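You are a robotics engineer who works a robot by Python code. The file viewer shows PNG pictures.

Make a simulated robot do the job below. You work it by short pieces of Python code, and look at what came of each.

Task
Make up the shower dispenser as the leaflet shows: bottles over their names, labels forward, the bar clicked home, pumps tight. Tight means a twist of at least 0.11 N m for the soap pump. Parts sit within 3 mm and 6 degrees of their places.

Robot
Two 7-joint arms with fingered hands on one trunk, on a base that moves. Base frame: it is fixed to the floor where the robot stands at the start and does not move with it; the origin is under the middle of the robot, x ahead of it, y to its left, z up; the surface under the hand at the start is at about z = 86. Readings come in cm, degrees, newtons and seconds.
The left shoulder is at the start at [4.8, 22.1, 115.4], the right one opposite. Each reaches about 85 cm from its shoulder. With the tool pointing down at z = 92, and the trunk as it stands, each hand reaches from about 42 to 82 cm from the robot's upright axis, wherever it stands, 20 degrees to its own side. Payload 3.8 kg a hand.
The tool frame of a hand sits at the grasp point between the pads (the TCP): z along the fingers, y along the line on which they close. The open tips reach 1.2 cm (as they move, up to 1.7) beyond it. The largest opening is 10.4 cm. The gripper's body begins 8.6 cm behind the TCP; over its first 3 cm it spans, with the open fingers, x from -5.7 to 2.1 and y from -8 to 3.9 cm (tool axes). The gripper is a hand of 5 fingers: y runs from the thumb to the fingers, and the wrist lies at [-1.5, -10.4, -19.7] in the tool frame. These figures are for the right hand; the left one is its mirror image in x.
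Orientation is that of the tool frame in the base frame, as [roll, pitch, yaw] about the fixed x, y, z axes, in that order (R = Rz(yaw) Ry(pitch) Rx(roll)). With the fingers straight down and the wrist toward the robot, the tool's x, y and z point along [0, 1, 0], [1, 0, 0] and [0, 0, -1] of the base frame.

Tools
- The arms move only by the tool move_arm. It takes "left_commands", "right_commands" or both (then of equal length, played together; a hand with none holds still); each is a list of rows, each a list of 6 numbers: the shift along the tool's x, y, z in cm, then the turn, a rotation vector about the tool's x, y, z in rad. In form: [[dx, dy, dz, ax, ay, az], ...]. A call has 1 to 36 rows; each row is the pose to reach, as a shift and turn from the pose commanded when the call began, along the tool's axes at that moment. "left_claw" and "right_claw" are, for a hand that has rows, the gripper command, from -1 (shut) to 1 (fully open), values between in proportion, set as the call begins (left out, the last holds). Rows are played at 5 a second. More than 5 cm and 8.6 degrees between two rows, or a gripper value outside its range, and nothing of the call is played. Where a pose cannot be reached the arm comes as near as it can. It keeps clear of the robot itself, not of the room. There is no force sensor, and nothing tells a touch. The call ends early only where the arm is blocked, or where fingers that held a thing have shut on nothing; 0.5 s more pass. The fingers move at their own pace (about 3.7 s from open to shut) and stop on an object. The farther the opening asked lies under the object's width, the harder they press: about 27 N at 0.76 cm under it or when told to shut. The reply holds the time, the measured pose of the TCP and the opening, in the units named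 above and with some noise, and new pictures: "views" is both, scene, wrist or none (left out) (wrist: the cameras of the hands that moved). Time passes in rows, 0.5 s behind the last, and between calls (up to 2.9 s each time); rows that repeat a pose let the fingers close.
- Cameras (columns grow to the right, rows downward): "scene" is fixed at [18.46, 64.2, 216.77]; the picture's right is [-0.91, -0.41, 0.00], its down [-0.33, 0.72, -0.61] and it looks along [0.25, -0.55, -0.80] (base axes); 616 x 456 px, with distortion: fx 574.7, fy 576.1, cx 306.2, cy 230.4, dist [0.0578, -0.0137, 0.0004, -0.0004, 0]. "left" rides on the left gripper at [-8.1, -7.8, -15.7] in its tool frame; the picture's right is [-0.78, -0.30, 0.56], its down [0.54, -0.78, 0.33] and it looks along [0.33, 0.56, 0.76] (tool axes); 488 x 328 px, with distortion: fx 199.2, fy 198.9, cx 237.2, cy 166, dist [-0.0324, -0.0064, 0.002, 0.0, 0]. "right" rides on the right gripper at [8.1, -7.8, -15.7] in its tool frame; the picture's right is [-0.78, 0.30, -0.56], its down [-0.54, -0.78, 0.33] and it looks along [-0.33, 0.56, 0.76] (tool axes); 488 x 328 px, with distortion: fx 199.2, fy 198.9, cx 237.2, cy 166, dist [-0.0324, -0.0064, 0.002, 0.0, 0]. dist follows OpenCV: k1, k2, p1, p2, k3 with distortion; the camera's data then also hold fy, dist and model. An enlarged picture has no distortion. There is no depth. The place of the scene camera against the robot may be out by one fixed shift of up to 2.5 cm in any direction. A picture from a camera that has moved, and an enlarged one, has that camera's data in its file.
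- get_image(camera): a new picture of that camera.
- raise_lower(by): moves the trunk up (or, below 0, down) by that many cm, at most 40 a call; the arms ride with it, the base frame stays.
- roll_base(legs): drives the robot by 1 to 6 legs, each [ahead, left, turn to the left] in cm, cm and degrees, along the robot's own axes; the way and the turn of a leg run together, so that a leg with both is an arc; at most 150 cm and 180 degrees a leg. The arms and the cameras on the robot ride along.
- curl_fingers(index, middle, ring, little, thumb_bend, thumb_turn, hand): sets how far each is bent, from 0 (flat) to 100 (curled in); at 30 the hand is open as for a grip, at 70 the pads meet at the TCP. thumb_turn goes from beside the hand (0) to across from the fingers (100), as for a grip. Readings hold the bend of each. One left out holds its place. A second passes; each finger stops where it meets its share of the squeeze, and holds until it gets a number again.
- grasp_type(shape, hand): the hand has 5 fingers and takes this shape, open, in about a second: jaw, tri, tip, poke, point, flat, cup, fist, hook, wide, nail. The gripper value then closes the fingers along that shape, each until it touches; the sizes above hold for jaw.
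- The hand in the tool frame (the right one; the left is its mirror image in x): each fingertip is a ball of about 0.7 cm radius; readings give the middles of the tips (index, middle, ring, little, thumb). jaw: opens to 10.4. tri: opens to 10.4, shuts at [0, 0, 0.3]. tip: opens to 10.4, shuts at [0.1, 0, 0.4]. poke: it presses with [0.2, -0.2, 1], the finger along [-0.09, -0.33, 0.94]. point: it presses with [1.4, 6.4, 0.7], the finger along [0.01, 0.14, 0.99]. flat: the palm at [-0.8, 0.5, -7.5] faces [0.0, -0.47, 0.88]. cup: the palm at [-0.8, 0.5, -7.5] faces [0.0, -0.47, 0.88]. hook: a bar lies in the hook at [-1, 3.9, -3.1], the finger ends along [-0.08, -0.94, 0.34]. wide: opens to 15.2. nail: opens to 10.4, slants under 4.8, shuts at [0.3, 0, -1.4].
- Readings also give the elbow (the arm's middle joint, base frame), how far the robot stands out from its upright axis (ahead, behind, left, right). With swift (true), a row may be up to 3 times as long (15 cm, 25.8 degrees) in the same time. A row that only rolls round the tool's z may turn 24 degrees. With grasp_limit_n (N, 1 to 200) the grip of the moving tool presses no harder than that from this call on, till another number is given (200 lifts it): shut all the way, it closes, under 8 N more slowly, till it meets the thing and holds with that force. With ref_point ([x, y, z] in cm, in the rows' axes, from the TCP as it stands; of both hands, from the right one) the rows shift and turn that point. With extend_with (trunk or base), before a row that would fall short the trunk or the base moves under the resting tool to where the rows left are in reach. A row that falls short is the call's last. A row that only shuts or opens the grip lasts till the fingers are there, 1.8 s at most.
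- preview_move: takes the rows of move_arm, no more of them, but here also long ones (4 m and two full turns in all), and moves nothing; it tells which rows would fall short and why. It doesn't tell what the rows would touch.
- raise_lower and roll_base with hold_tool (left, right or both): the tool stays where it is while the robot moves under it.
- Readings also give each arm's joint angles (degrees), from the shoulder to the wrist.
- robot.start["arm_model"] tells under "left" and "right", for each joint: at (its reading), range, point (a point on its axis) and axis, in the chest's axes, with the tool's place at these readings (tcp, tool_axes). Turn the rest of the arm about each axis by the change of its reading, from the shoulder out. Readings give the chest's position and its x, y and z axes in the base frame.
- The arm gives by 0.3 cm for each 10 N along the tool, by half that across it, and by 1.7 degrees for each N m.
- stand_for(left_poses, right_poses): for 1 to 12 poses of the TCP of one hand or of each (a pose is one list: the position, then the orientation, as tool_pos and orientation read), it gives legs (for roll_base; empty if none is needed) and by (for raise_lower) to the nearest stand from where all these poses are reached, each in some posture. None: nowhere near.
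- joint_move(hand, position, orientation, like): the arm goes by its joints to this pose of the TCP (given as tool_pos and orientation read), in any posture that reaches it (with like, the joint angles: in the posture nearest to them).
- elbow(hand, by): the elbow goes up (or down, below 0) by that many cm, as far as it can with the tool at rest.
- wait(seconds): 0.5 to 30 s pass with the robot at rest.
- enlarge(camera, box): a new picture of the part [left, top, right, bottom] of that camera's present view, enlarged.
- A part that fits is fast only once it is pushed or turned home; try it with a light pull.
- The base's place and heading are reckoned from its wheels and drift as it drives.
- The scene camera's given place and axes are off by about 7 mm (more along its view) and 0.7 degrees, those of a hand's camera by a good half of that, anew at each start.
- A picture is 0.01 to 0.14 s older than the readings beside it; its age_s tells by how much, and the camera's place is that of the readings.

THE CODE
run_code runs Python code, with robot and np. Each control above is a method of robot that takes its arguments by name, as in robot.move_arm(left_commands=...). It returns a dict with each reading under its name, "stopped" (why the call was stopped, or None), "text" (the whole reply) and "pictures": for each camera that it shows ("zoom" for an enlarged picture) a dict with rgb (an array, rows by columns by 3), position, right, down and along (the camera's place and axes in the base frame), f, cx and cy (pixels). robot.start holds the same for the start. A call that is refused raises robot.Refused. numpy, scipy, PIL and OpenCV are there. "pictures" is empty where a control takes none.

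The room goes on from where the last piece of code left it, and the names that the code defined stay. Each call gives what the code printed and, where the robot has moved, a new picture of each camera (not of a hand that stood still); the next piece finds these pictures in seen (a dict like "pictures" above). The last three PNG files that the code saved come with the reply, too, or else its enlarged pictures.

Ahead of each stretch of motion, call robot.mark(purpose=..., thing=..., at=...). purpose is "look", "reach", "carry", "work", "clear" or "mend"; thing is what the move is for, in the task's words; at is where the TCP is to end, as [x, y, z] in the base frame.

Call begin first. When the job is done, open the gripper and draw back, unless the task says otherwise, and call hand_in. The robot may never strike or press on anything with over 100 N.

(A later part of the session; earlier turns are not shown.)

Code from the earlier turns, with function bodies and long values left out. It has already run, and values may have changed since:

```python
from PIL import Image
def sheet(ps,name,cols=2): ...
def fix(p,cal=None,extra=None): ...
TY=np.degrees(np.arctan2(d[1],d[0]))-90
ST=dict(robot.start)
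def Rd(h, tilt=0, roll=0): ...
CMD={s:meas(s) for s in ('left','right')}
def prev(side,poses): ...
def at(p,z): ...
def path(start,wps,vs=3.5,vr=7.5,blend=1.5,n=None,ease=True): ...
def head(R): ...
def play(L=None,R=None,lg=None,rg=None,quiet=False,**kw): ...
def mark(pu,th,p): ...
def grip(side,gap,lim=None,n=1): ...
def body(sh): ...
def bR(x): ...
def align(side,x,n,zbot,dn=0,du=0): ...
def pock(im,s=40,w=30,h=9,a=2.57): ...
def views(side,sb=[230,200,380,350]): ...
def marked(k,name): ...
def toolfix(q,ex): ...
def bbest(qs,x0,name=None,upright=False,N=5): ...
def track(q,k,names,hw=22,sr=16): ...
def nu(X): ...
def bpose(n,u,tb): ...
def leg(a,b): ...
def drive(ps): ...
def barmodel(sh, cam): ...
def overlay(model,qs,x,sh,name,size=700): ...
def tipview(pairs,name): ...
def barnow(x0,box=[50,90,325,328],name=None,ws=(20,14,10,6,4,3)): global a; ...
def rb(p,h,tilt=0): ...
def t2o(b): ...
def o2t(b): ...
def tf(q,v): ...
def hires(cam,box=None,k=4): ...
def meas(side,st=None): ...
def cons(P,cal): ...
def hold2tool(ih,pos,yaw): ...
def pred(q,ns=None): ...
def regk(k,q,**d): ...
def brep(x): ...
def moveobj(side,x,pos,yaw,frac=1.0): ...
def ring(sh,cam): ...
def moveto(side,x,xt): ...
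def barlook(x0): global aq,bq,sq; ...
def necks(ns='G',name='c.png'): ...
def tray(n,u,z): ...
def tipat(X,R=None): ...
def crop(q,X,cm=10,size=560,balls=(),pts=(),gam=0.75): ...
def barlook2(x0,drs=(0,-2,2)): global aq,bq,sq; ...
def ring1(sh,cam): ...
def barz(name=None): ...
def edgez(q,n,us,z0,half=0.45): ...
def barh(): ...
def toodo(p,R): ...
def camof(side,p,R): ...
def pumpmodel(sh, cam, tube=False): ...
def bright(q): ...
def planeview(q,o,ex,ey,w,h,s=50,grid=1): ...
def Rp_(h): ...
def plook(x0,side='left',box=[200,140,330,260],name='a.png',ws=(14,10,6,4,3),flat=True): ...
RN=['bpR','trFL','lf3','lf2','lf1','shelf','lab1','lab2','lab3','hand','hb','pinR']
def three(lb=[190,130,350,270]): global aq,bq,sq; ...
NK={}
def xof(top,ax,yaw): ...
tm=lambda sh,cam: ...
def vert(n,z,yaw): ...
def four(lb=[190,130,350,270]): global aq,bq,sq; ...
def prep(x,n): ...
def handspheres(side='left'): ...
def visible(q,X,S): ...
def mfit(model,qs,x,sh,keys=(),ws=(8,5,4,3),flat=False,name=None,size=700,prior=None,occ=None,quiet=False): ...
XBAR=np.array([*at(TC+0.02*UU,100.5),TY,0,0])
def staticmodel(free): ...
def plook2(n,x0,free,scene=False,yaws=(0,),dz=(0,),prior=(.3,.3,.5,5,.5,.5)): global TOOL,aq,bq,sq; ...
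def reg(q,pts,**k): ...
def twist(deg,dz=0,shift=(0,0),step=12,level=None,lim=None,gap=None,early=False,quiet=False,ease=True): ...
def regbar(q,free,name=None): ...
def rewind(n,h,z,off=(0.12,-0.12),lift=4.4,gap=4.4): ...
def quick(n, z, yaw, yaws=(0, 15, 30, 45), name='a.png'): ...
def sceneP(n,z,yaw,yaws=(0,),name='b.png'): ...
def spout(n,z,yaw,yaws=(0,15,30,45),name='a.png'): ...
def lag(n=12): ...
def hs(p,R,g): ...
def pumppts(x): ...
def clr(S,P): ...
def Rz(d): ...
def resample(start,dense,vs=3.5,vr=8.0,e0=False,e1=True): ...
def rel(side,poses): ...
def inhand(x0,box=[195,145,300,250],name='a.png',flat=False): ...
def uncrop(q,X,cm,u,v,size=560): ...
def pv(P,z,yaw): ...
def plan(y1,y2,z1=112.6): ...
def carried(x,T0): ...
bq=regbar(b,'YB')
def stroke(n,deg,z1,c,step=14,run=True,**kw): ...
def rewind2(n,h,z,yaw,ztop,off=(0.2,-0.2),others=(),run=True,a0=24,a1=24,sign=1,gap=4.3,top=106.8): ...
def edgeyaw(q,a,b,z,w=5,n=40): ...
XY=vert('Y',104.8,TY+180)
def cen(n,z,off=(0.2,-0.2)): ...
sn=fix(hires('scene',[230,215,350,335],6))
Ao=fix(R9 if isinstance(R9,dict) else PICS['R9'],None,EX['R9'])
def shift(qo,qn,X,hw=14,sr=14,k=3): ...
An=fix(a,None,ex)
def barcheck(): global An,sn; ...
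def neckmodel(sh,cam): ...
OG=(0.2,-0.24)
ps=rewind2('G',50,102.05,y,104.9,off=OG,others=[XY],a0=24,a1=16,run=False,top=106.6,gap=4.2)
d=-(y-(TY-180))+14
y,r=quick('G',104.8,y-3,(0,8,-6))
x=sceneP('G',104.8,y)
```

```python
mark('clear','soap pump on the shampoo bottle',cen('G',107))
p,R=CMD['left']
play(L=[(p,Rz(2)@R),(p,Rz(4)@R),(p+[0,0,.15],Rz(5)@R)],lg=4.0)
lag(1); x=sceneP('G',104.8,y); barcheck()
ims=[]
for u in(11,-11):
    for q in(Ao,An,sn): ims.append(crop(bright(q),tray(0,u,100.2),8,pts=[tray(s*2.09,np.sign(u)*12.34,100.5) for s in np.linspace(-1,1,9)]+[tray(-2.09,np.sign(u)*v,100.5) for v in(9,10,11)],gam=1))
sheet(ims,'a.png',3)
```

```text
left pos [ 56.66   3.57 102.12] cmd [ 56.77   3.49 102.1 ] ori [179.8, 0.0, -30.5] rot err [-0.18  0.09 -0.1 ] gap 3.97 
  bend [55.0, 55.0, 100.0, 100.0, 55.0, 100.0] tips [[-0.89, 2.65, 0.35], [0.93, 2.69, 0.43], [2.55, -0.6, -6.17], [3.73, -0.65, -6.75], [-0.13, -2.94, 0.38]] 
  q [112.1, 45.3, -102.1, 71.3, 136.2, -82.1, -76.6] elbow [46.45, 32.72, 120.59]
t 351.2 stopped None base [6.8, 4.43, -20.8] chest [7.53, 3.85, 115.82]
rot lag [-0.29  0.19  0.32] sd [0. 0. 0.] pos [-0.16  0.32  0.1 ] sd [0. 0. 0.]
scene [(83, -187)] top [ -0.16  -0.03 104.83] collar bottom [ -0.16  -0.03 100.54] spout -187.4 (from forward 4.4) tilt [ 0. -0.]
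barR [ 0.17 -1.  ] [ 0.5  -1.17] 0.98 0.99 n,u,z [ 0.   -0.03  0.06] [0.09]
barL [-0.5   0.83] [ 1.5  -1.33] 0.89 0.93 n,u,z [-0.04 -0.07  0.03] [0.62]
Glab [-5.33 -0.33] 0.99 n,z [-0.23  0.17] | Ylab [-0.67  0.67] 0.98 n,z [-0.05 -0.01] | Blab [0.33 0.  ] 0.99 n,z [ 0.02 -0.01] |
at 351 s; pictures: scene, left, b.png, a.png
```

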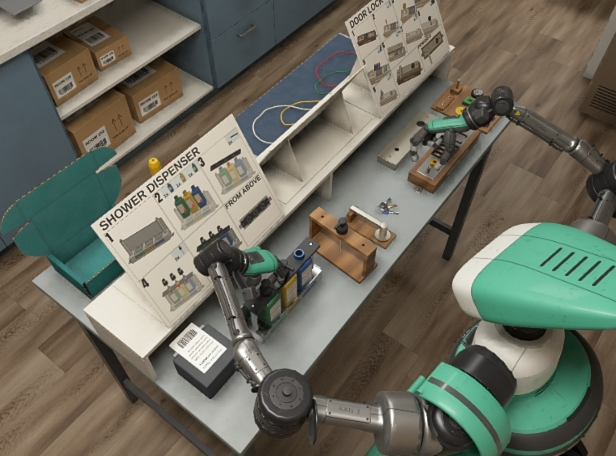

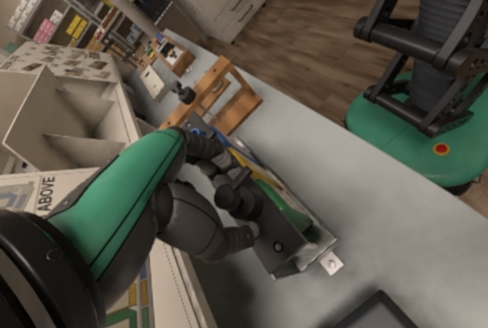

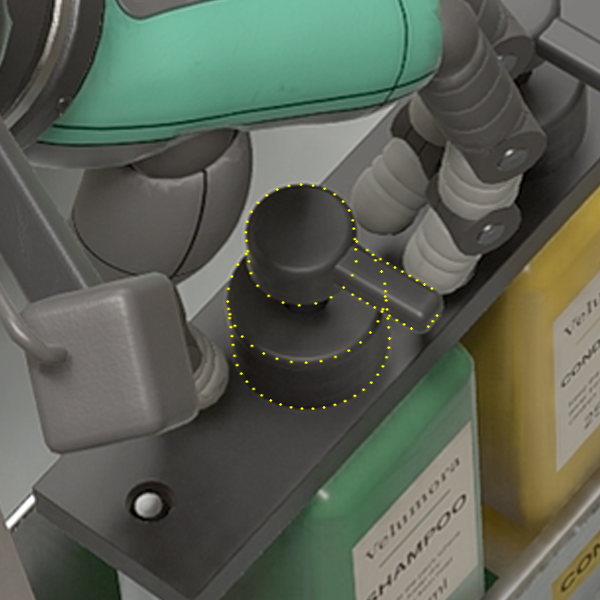

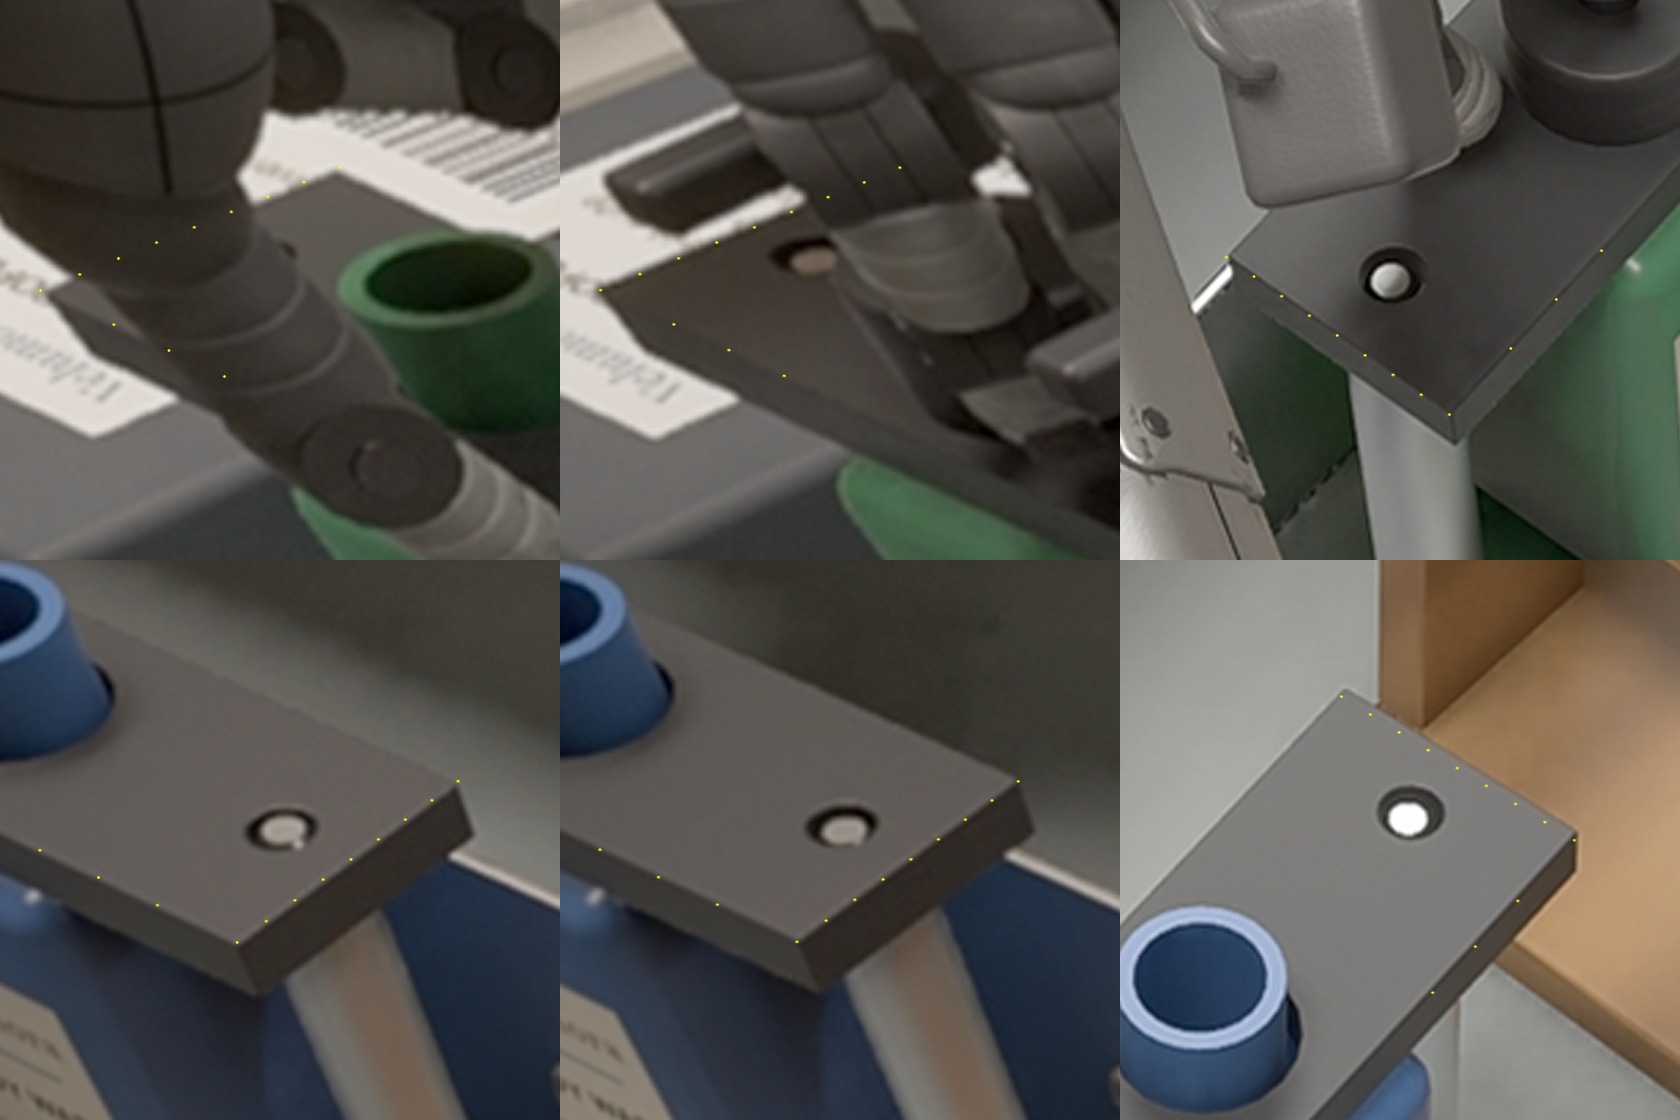

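```python
y,r=quick('G',104.8,-187.4,(0,8,-6))
A=bright(fix(hires('right',[30,40,150,150],6))); Image.fromarray(A['rgb']).save('b.png')
print(nu(CMD['left'][0]-at(NK['G'],0)), clr(handspheres(),pumppts(XY)))
```

```text
[(63, -187), (61, -187), (46, -174)] spout -187.3 from forward 4.4, to hand -70.2, hand -117.1 in hand [-0.25 -0.18 -2.88]
[  0.26  -0.18 102.1 ] (np.float64(0.49), 27)
at 351 s; pictures: a.png, b.png
```

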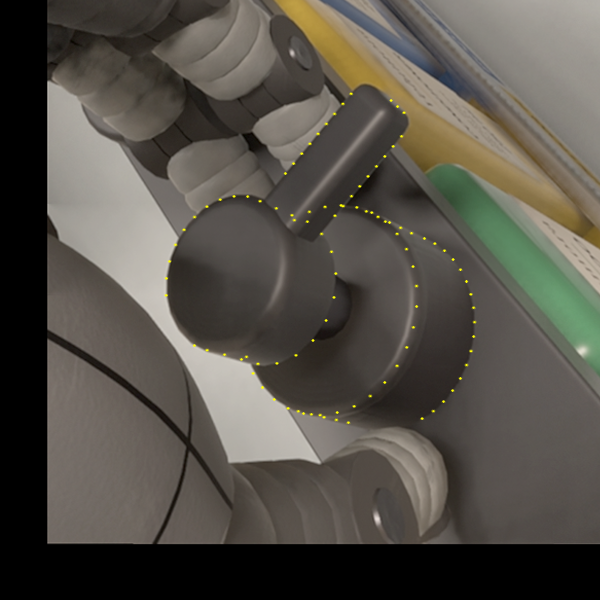

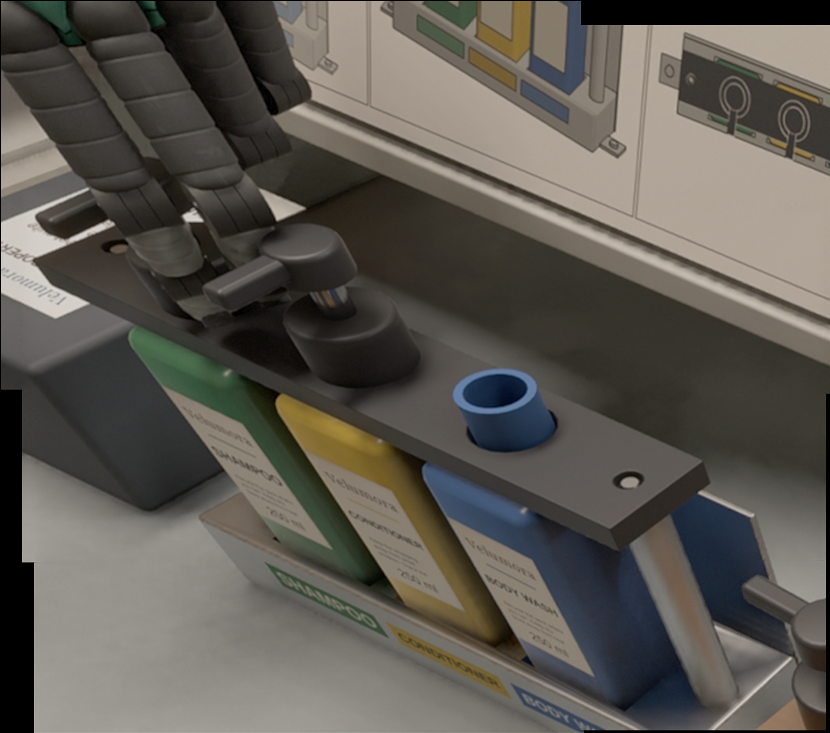

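```python
mark('work','soap pump on the shampoo bottle',cen('G',102))
p,R=CMD['left']; p2=at(p-0.33*R[:,0]-0.17*R[:,1],102.0); R2_=Rz(5)@R
play(L=[(p2,R2_),(p2,R2_)],lg=0,grasp_limit_n=20)
y,r=quick('G',104.8,-187.4,(0,8,-6),name='c.png'); lag(1)
twist(-14,step=5,ease=False)
y,r=quick('G',104.8,y-4,(0,8,-6)); lag(1)
x=sceneP('G',104.8,y); barcheck()
```

```text
left pos [ 56.47   3.73 101.84] cmd [ 56.56   3.79 102.  ] ori [179.8, 0.0, -25.3] rot err [-0.18  0.08  0.1 ] gap 2.64 
  bend [61.0, 60.0, 95.0, 97.0, 59.0, 100.0] tips [[-0.9, 1.82, 0.39], [0.87, 1.98, 0.37], [2.51, -0.67, -5.61], [3.61, -0.82, -6.17], [-0.07, -2.11, 0.31]] 
  q [112.6, 48.1, -102.3, 75.5, 134.9, -78.2, -71.5] elbow [45.73, 34.12, 120.5]
t 352.4 stopped None base [6.81, 4.43, -20.8] chest [7.54, 3.85, 115.82]
[(50, -188), (50, -188), (35, -177)] spout -188.2 from forward 3.6, to hand -75.8, hand -112.4 in hand [ 0.21 -0.14 -2.95]
rot lag [-0.35  0.09  0.01] sd [0. 0. 0.] pos [-0.24  0.16 -0.01] sd [0. 0. 0.]
left pos [ 56.47   3.95 101.79] cmd [ 56.56   3.79 102.  ] ori [179.7, 0.0, -39.3] rot err [-0.24  0.18  0.1 ] gap 2.33 
  bend [63.0, 61.0, 100.0, 100.0, 60.0, 100.0] tips [[-0.94, 1.61, 0.33], [0.94, 1.86, 0.32], [2.51, -0.56, -6.45], [3.69, -0.57, -6.98], [-0.33, -1.85, 0.25]] 
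  q [111.6, 42.6, -102.4, 67.3, 137.6, -87.9, -85.3] elbow [46.79, 31.72, 120.03]
t 353.8 stopped None base [6.81, 4.43, -20.8] chest [7.56, 3.84, 115.8]
[(46, -191), (46, -190), (43, -203)] spout -190.5 from forward 1.3, to hand -64.1, hand -126.4 in hand [ 0.17 -0.07 -3.01]
rot lag [-0.4   0.14 -0.01] sd [0. 0. 0.] pos [-0.18  0.21 -0.05] sd [0. 0. 0.]
scene [(62, -183)] top [ -0.    -0.   104.57] collar bottom [ -0.    -0.   100.29] spout -182.7 (from forward 9.1) tilt [-0.  0.]
barR [ 0. -2.] [-1.   -0.83] 0.98 0.99 n,u,z [0.04 0.02 0.07] [0.18]
barL [-0.33  0.33] [ 0.17 -0.33] 0.89 0.98 n,u,z [-0.01 -0.01  0.01] [0.2]
Glab [-7.33 -2.  ] 0.97 n,z [-0.26  0.31] | Ylab [-1.   -0.33] 0.98 n,z [-0.04  0.05] | Blab [0.33 0.  ] 0.99 n,z [ 0.02 -0.01] |
at 354 s; pictures: scene, left, c.png, a.png, b.png
```

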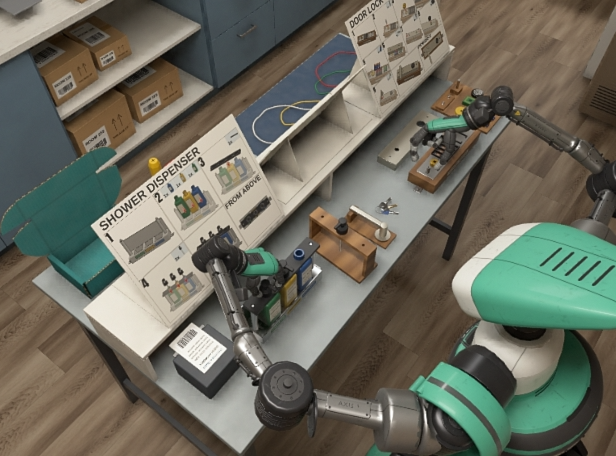

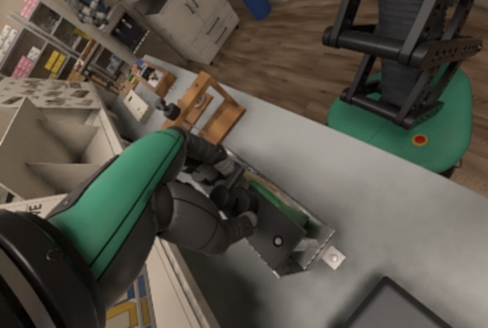

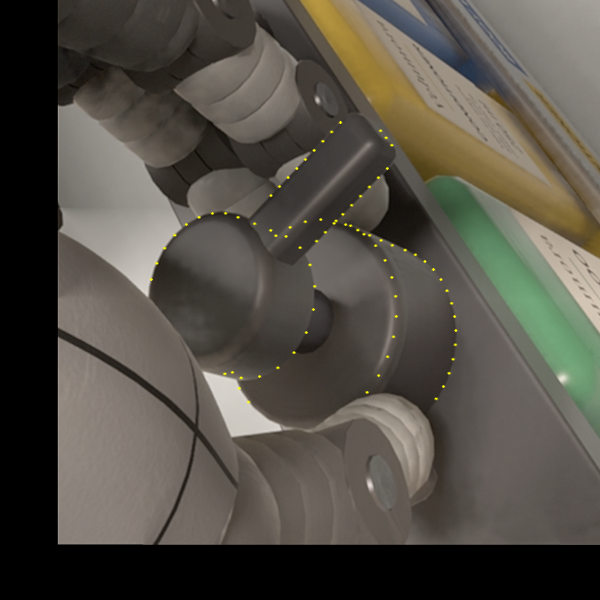

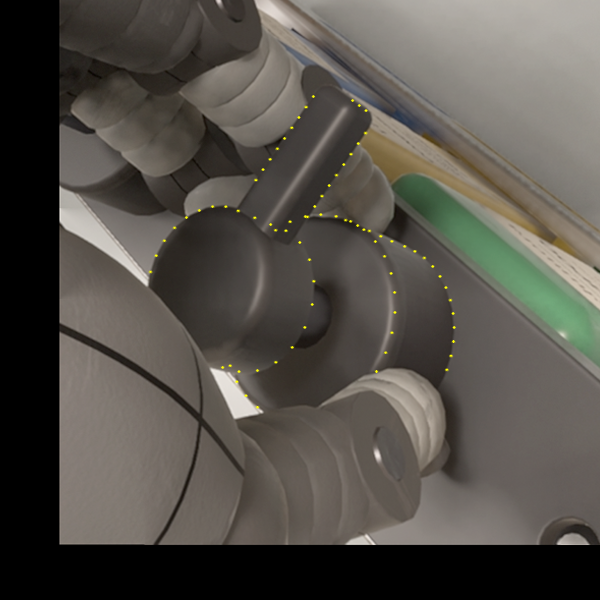

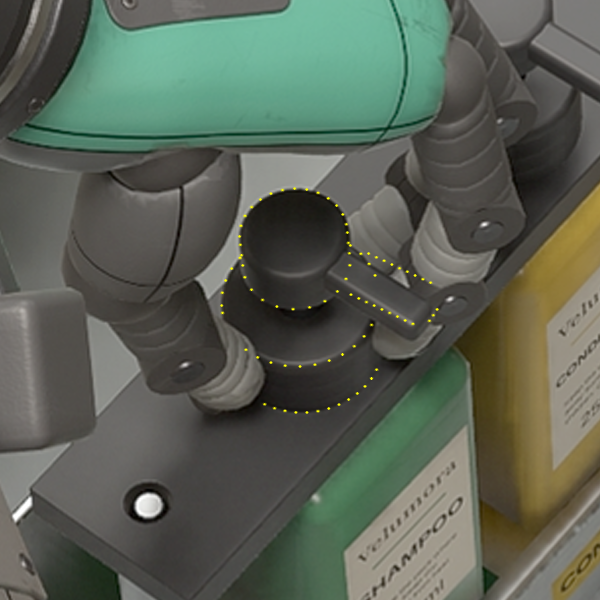

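```python
twist(-9,step=5,ease=False,shift=(0.05,-0.05))
y,r=quick('G',104.8,y-1,(0,8,-6)); lag(1)
x=sceneP('G',104.8,y-2); barcheck()
```

```text
left pos [ 56.42   3.84 101.95] cmd [ 56.6    3.73 102.  ] ori [-180.0, -0.3, -47.8] rot err [-0.21 -0.21  0.6 ] gap 2.22 
  bend [63.0, 62.0, 100.0, 100.0, 61.0, 99.0] tips [[-0.94, 1.61, 0.33], [0.94, 1.86, 0.32], [2.51, -0.56, -6.45], [3.69, -0.57, -6.98], [-0.42, -1.79, 0.2]] 
  q [110.2, 38.9, -101.0, 62.2, 137.1, -94.0, -92.9] elbow [47.57, 29.64, 120.15]
t 354.9 stopped None base [6.81, 4.43, -20.8] chest [7.57, 3.85, 115.8]
[(44, -190), (43, -190), (29, -201)] spout -190.0 from forward 1.7, to hand -55.1, hand -134.9 in hand [ 0.21 -0.07 -3.12]
rot lag [-0.42 -0.1   0.49] sd [0. 0. 0.] pos [-0.03  0.16 -0.28] sd [0. 0. 0.]
scene [(66, -189)] top [ -0.    -0.   104.99] collar bottom [ -0.    -0.   100.71] spout -189.3 (from forward 2.5) tilt [-0. -0.]
barR [-0.33 -2.  ] [-0.83 -1.  ] 0.99 0.99 n,u,z [0.03 0.02 0.08] [0.07]
barL [-0.33  0.33] [ 6.83 -8.  ] 0.9 0.7 n,u,z [-0.1  -0.35  0.2 ] [1.59]
Glab [-6.   -3.33] 0.98 n,z [-0.16  0.34] | Ylab [-1.   -0.33] 0.98 n,z [-0.04  0.05] | Blab [0.33 0.33] 0.99 n,z [ 0.01 -0.03] |
at 355 s; pictures: scene, left, a.png, b.png
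```

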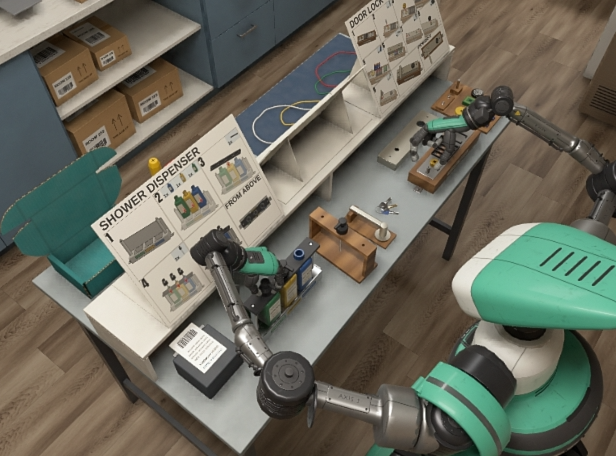

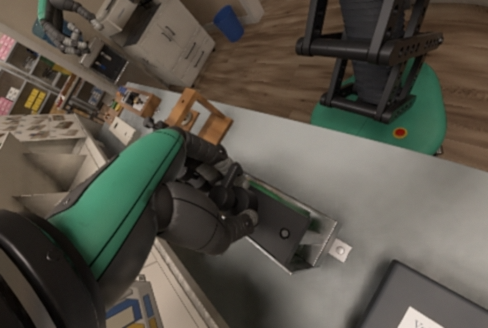

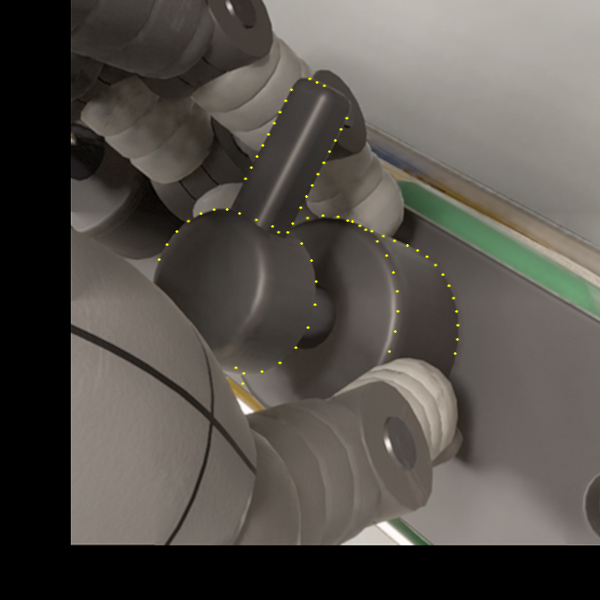

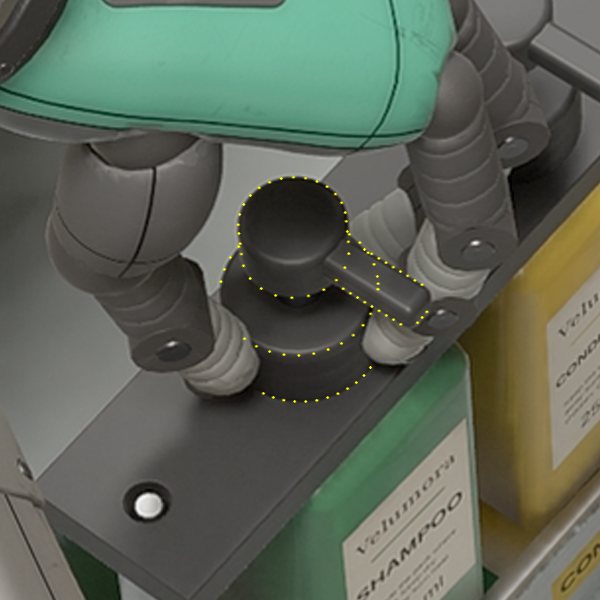

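```python
mark('work','light pull on the soap pump and the bar',cen('G',102.5))
p,R=CMD['left']
play(L=[(p,Rz(5)@R),(p+[0,0,.15],Rz(10)@R),(p+[0,0,.35],Rz(10)@R),(p+[0,0,.5],Rz(10)@R)])
y,r=quick('G',105.0,y,(0,8,-6)); lag(1)
barcheck()
def barpics():
    ims=[]
    for u in(11,-11):
        for q in(Ao,An,sn): ims.append(crop(bright(q),tray(0,u,100.2),8,pts=[tray(s*2.09,np.sign(u)*12.34,100.5) for s in np.linspace(-1,1,9)]+[tray(-2.09,np.sign(u)*v,100.5) for v in(9,10,11)],gam=1))
    sheet(ims,'a.png',3)
barpics()
```

```text
left pos [ 56.5    3.88 102.25] cmd [ 56.6    3.73 102.5 ] ori [179.8, 0.1, -38.1] rot err [-0.11  0.2   0.3 ] gap 2.17 
  bend [64.0, 60.0, 100.0, 100.0, 61.0, 100.0] tips [[-0.97, 1.55, 0.32], [0.91, 1.94, 0.31], [2.51, -0.56, -6.45], [3.69, -0.57, -6.98], [0.02, -1.88, 0.16]] 
  q [111.4, 42.5, -101.6, 67.2, 137.1, -87.6, -83.6] elbow [46.45, 31.55, 120.59]
t 356.1 stopped None base [6.81, 4.43, -20.8] chest [7.47, 3.87, 115.98]
[(22, -204), (22, -204), (21, -191)] spout -204.0 from forward -12.2, to hand -78.9, hand -125.1 in hand [-0.67 -0.91 -4.42]
rot lag [-0.23  0.17  0.38] sd [0. 0. 0.] pos [-0.19  0.12 -0.1 ] sd [0. 0. 0.]
barR [ 1.67 -1.  ] [-0.83 -2.  ] 0.97 0.99 n,u,z [ 0.08 -0.04  0.03] [0.]
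barL [ -7.67 -10.67] [-0.33 -8.  ] 0.84 0.75 n,u,z [-0.01 -0.04  0.59] [0.2]
Glab [-8.   -9.67] 0.98 n,z [-0.05  0.72] | Ylab [-4.33 -4.  ] 0.98 n,z [-0.08  0.36] | Blab [0.33 0.67] 0.99 n,z [-0.   -0.05] |
at 356 s; pictures: scene, left, a.png
```

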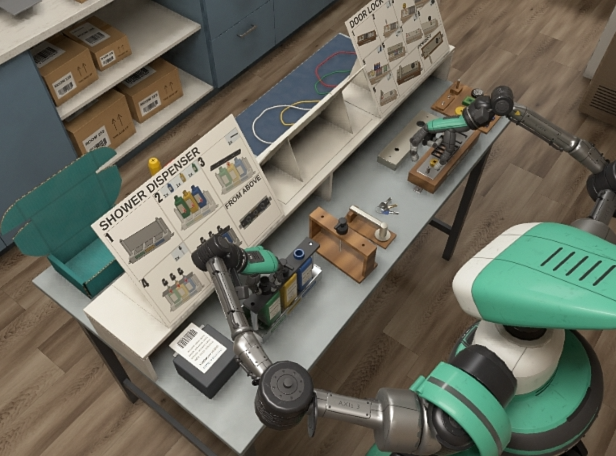

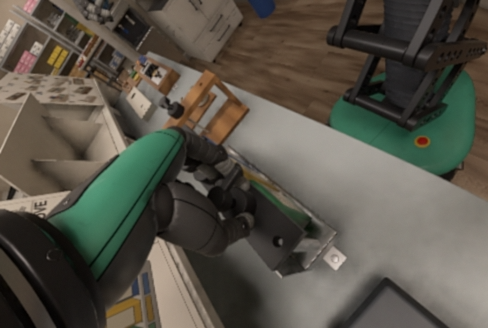

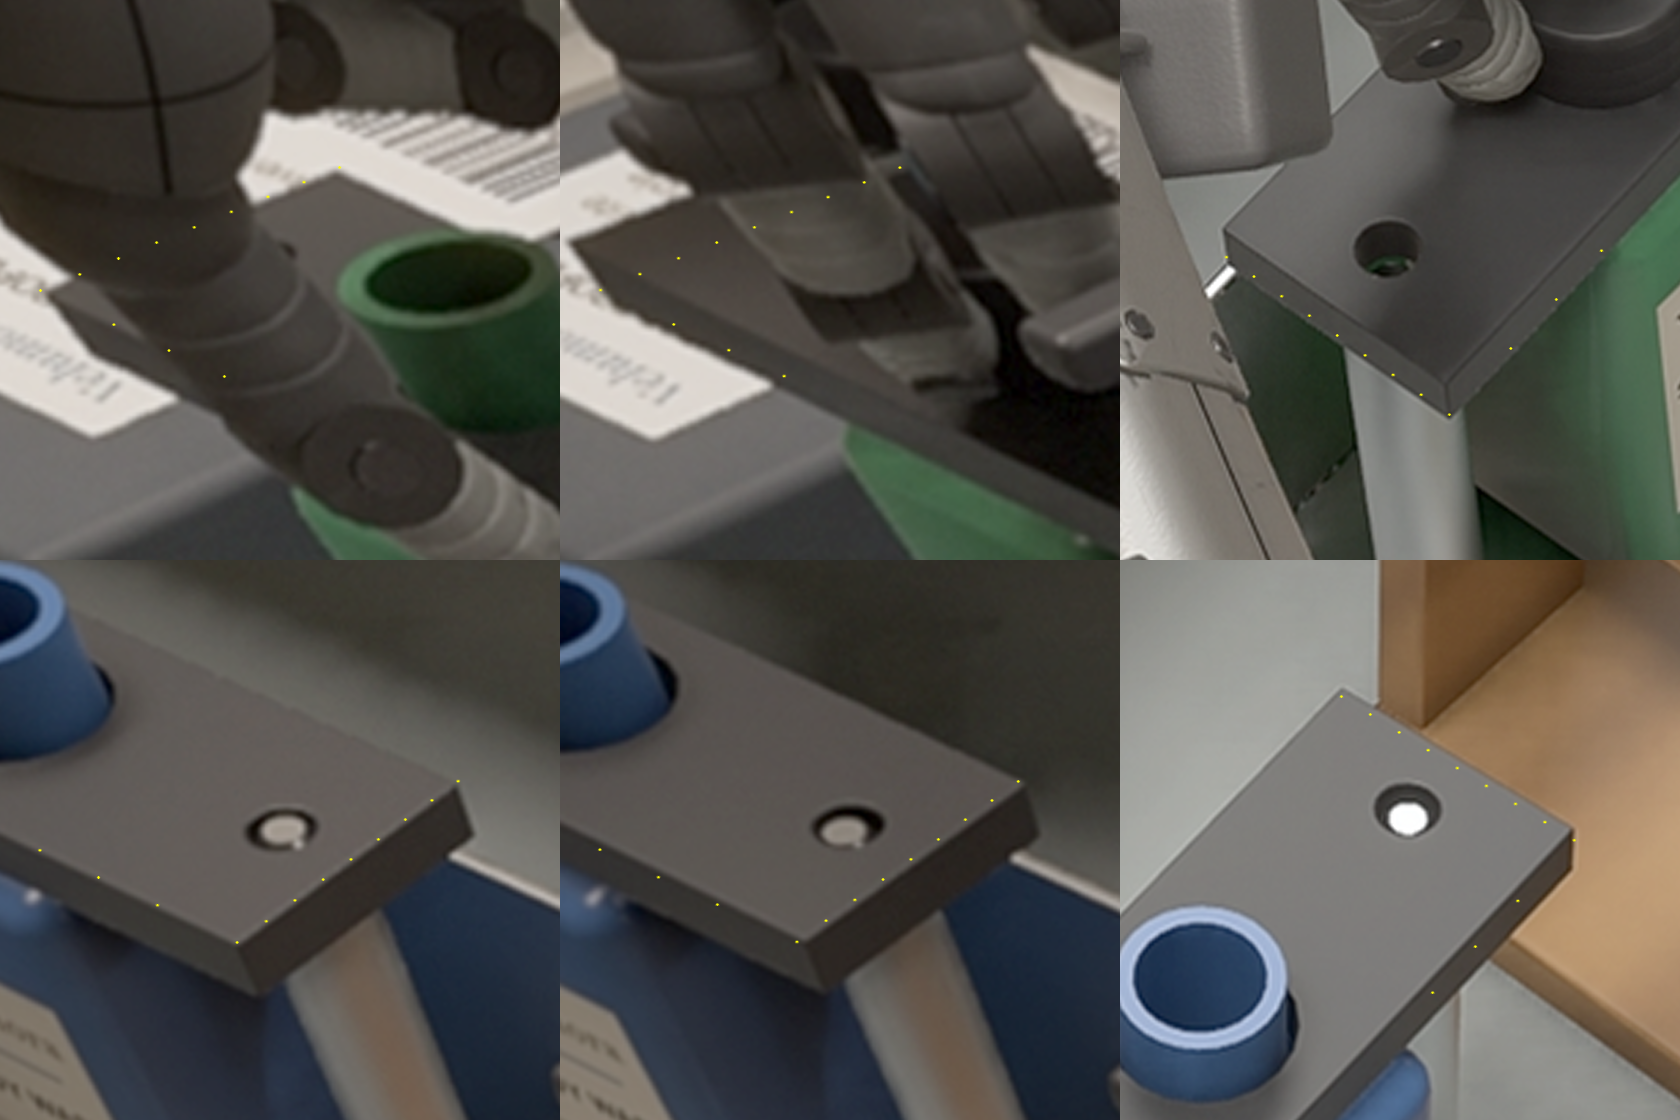

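```python
XG=vert('G',104.8,TY+183)
p,R=CMD['left']; h0=head(R); OY=(0.15,-0.22)
ps0=[(at(p,102.25),R),(at(p,102.0),R)]
mark('mend','bar (its click has let go)',cen('Y',101.95,OY))
play(L=ps0,quiet=True)
p,R=CMD['left']
ps=[(p,R),(p+[0,0,.05],R),(p+[0,0,.2],R)]
ps+=resample(ps[-1],path(ps[-1],[(at(p,106.9),Rd(h0)),(cen('Y',106.9,OY),Rd(-78)),(cen('Y',102.0,OY),Rd(-70))],blend=0.8,n=200,ease=False),vs=1.8)
print([ (float(clr(hs(*q,3.7),pumppts(XY))[0]),float(clr(hs(*q,3.7),pumppts(XG))[0])) for q in ps], prev('left',ps).split('\n')[0])
barcheck()
```

```text
[(0.72, 0.15), (0.74, 0.15), (0.79, 0.18), (1.28, 0.64), (2.05, 0.8), (2.09, 1.2), (1.35, 0.93), (1.03, 1.05), (1.0, 0.96), (0.96, 1.47), (1.38, 2.42), (0.51, 2.54), (0.33, 2.06), (-0.18, 1.9), (-0.17, 1.87)] every row is in reach
barR [ 1.   -1.67] [-1. -2.] 0.98 0.99 n,u,z [ 0.07 -0.02  0.06] [0.]
barL [-3.67 -3.83] [ 0.   -4.67] 0.87 0.96 n,u,z [-0.01 -0.05  0.27] [0.95]
Glab [-6. -6.] 0.98 n,z [-0.08  0.48] | Ylab [-3.   -1.67] 0.98 n,z [-0.09  0.19] | Blab [0.   0.33] 0.99 n,z [-0.01 -0.02] |
at 357 s; pictures: scene, 2479_zoom.png, 2480_zoom.png, 2481_zoom.png
```

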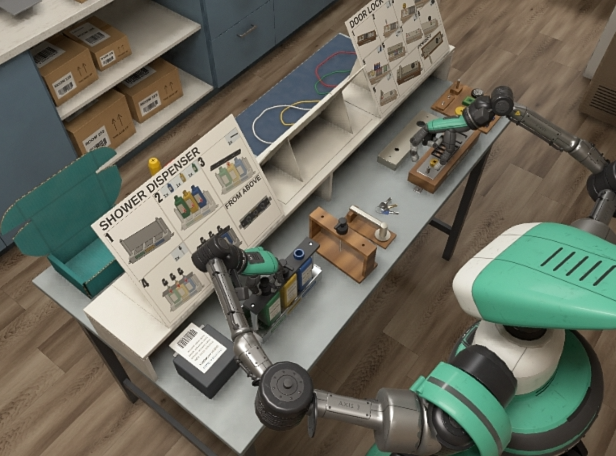

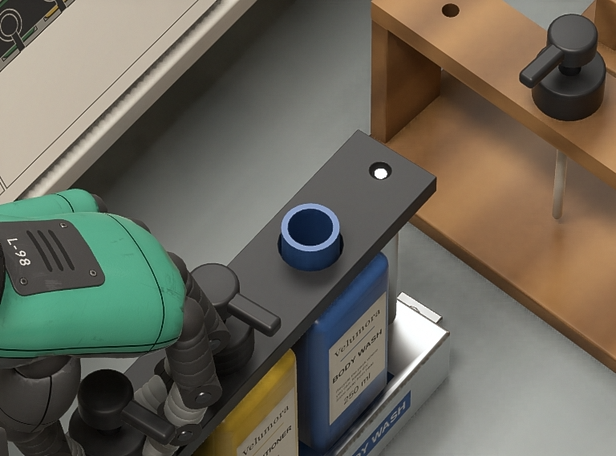

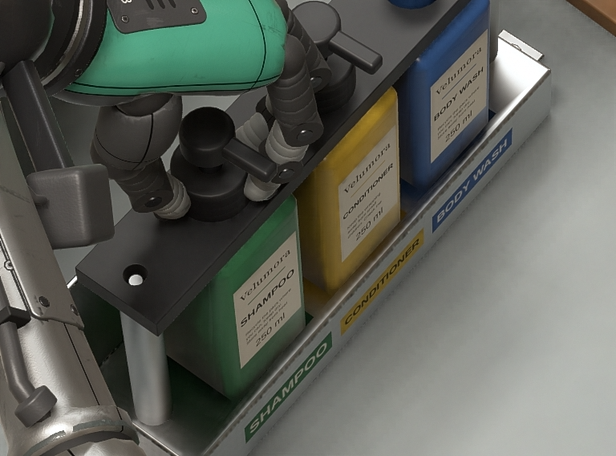

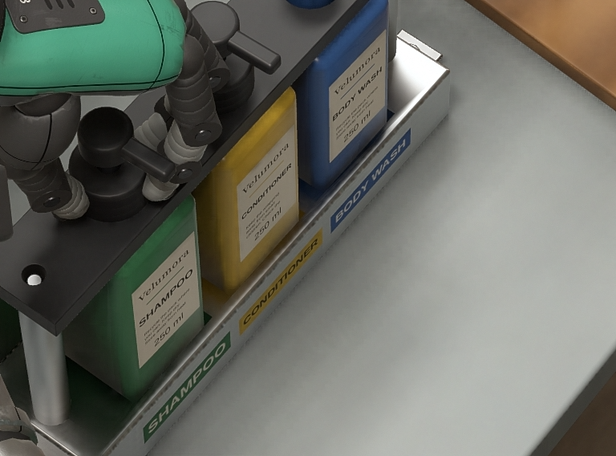

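```python
play(L=ps,lg=3.7)
y,r=quick('Y',104.85,TY+180,(0,8,-8),name='c.png'); lag(1)
barcheck(); barpics()
```

```text
left pos [ 55.44  -2.81 101.92] cmd [ 55.42  -2.88 102.  ] ori [179.7, -0.2, 17.1] rot err [-0.21 -0.29  0.07] gap 3.77 
  bend [56.0, 56.0, 95.0, 96.0, 55.0, 100.0] tips [[-0.93, 2.54, 0.44], [0.78, 2.55, 0.42], [2.55, -0.74, -5.56], [3.53, -0.77, -6.22], [0.03, -2.75, 0.27]] 
  q [126.7, 48.7, -117.2, 97.0, 116.0, -46.9, -13.1] elbow [44.11, 35.57, 124.55]
t 361.5 stopped None base [6.81, 4.43, -20.8] chest [7.44, 4.0, 115.91]
[(44, 169), (42, 169), (38, 174)] spout 169.3 from forward 1.1, to hand -120.6, hand -70.1 in hand [-0.03 -0.17 -2.88]
rot lag [-0.23 -0.24 -0.09] sd [0. 0. 0.] pos [-0.07  0.25  0.05] sd [0. 0. 0.]
barR [-0.67 -2.17] [-1.17 -0.5 ] 0.99 0.99 n,u,z [0.03 0.05 0.07] [0.12]
barL [-0.33  0.5 ] [-0.5   0.33] 0.9 0.98 n,u,z [-0.    0.02 -0.01] [0.28]
Glab [-1.   -2.67] 0.99 n,z [0.04 0.16] | Ylab [-1.   -0.33] 0.99 n,z [-0.04  0.05] | Blab [0.33 0.33] 1.0 n,z [ 0.01 -0.03] |
at 361 s; pictures: scene, left, c.png, a.png
```

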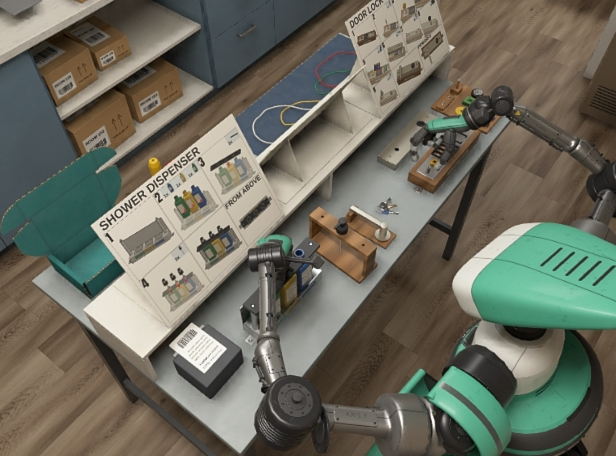

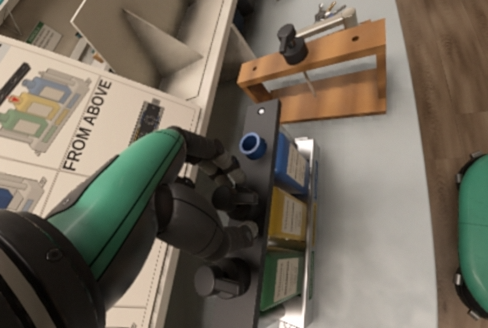

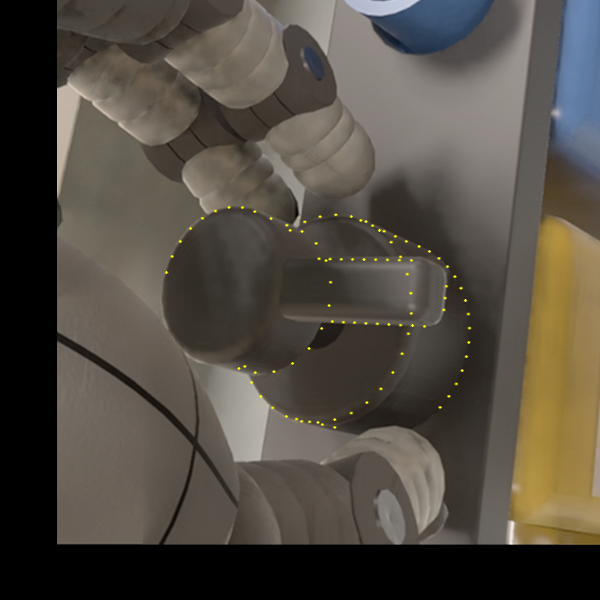

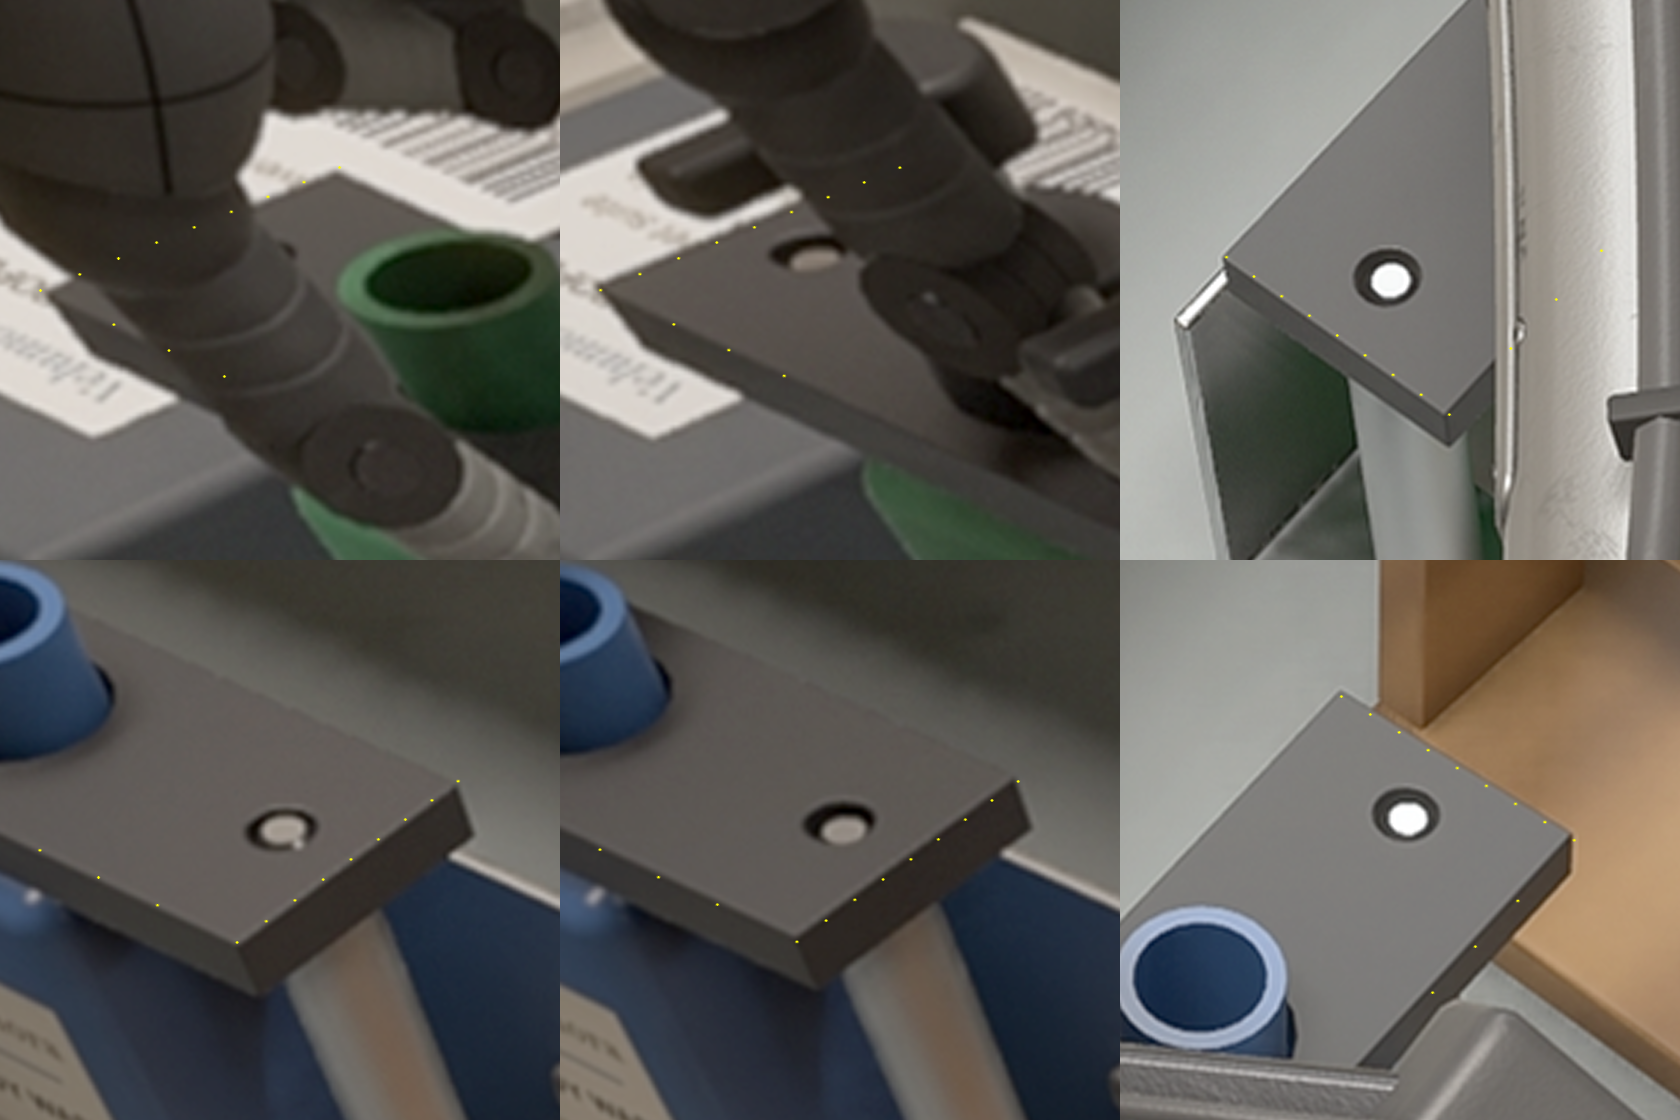

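```python
p,R=CMD['left']; pY=at(p-0.08*R[:,0]-0.13*R[:,1],101.95); RY=R
play(L=[(pY,R)],lg=2.9,quiet=True)
grip('left',0,14)
play(L=[(pY+[0,0,z],R) for z in(.25,.7,1.2,1.6)])
def barfit(x0,name='a.png'):
    global An,sn,bq
    a=hires('right',[0,0,250,250],4); ex=reg(a,[t for t in track(a,'R9',RN) if t[0]!='pinR'])['ex']; An=fix(a,None,ex); sn=fix(hires('scene',[230,215,350,335],6))
    def m(sh,cam):
        X=[];Tn=[]
        for sx in(-1,1):
            for y in list(np.linspace(8.6,12.1,10))+list(np.linspace(-12.1,-4,18)):
                X.append([sx*2.09,y,0]);Tn.append([0,1,0])
                if sx<0: X.append([sx*2.09,y,-.92]);Tn.append([0,1,0])
            for x in np.linspace(-.85,.85,10):
                X.append([x*2.09,sx*12.34,0]);Tn.append([1,0,0])
                if cam[1]*sx>15: X.append([x*2.09,sx*12.34,-.92]);Tn.append([1,0,0])
        return np.array(X),np.array(Tn,float)
    x,_=mfit(m,[bright(An),bright(sn)],x0,{},ws=(10,7,4,3),occ=handspheres(),prior=np.array([1,1,1,3,3,3]))
    for u in(11.16,-11.16): print('pin',u,nu(x[:3]+bR(x)@[0,u,0]-XBAR[:3]-bR(XBAR)@[0,u,0]))
    sheet([crop(bright(q),tray(0,u,100.5),9,pts=m({},bR(x).T@(q['position']-x[:3]))[0]@bR(x).T+x[:3],gam=1) for q in(An,sn) for u in(11,0,-11)],name,3); return x
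xb=barfit(XBAR+[0,0,1.5,0,0,0])
```

```text
left pos [ 55.35  -2.79 101.86] cmd [ 55.3   -2.79 101.95] ori [179.6, -0.2, 17.0] rot err [-0.31 -0.32 -0.03] gap 2.82 
  bend [60.0, 60.0, 100.0, 100.0, 59.0, 100.0] tips [[-0.86, 2.02, 0.43], [0.9, 1.99, 0.28], [2.53, -0.73, -6.29], [3.66, -0.74, -6.87], [-0.06, -2.09, 0.21]] 
  q [126.8, 49.0, -117.3, 97.5, 115.7, -46.7, -12.8] elbow [43.84, 35.35, 124.74]
t 362.9 stopped None base [6.81, 4.43, -20.8] chest [7.46, 3.98, 115.91]
left pos [ 55.3   -2.6  103.59] cmd [ 55.3   -2.79 103.55] ori [180.0, -0.1, 16.9] rot err [ 0.03 -0.09 -0.13] gap 2.74 
  bend [61.0, 61.0, 100.0, 100.0, 60.0, 100.0] tips [[-0.88, 1.89, 0.35], [0.9, 1.99, 0.28], [2.49, -0.42, -6.51], [3.71, -0.5, -7.13], [-0.06, -2.09, 0.21]] 
  q [127.6, 48.7, -115.8, 96.3, 116.7, -49.4, -13.0] elbow [43.9, 35.34, 124.86]
t 364.2 stopped None base [6.81, 4.43, -20.8] chest [7.48, 3.98, 115.9]
fit [ 55.41  -2.48 102.18 -11.89   0.41  -0.03] {} med 0.14 inliers 158 of 196
pin 11.16 [0.14 0.07 1.68]
pin -11.16 [0.1  0.07 1.69]
at 364 s; pictures: scene, left, a.png
```

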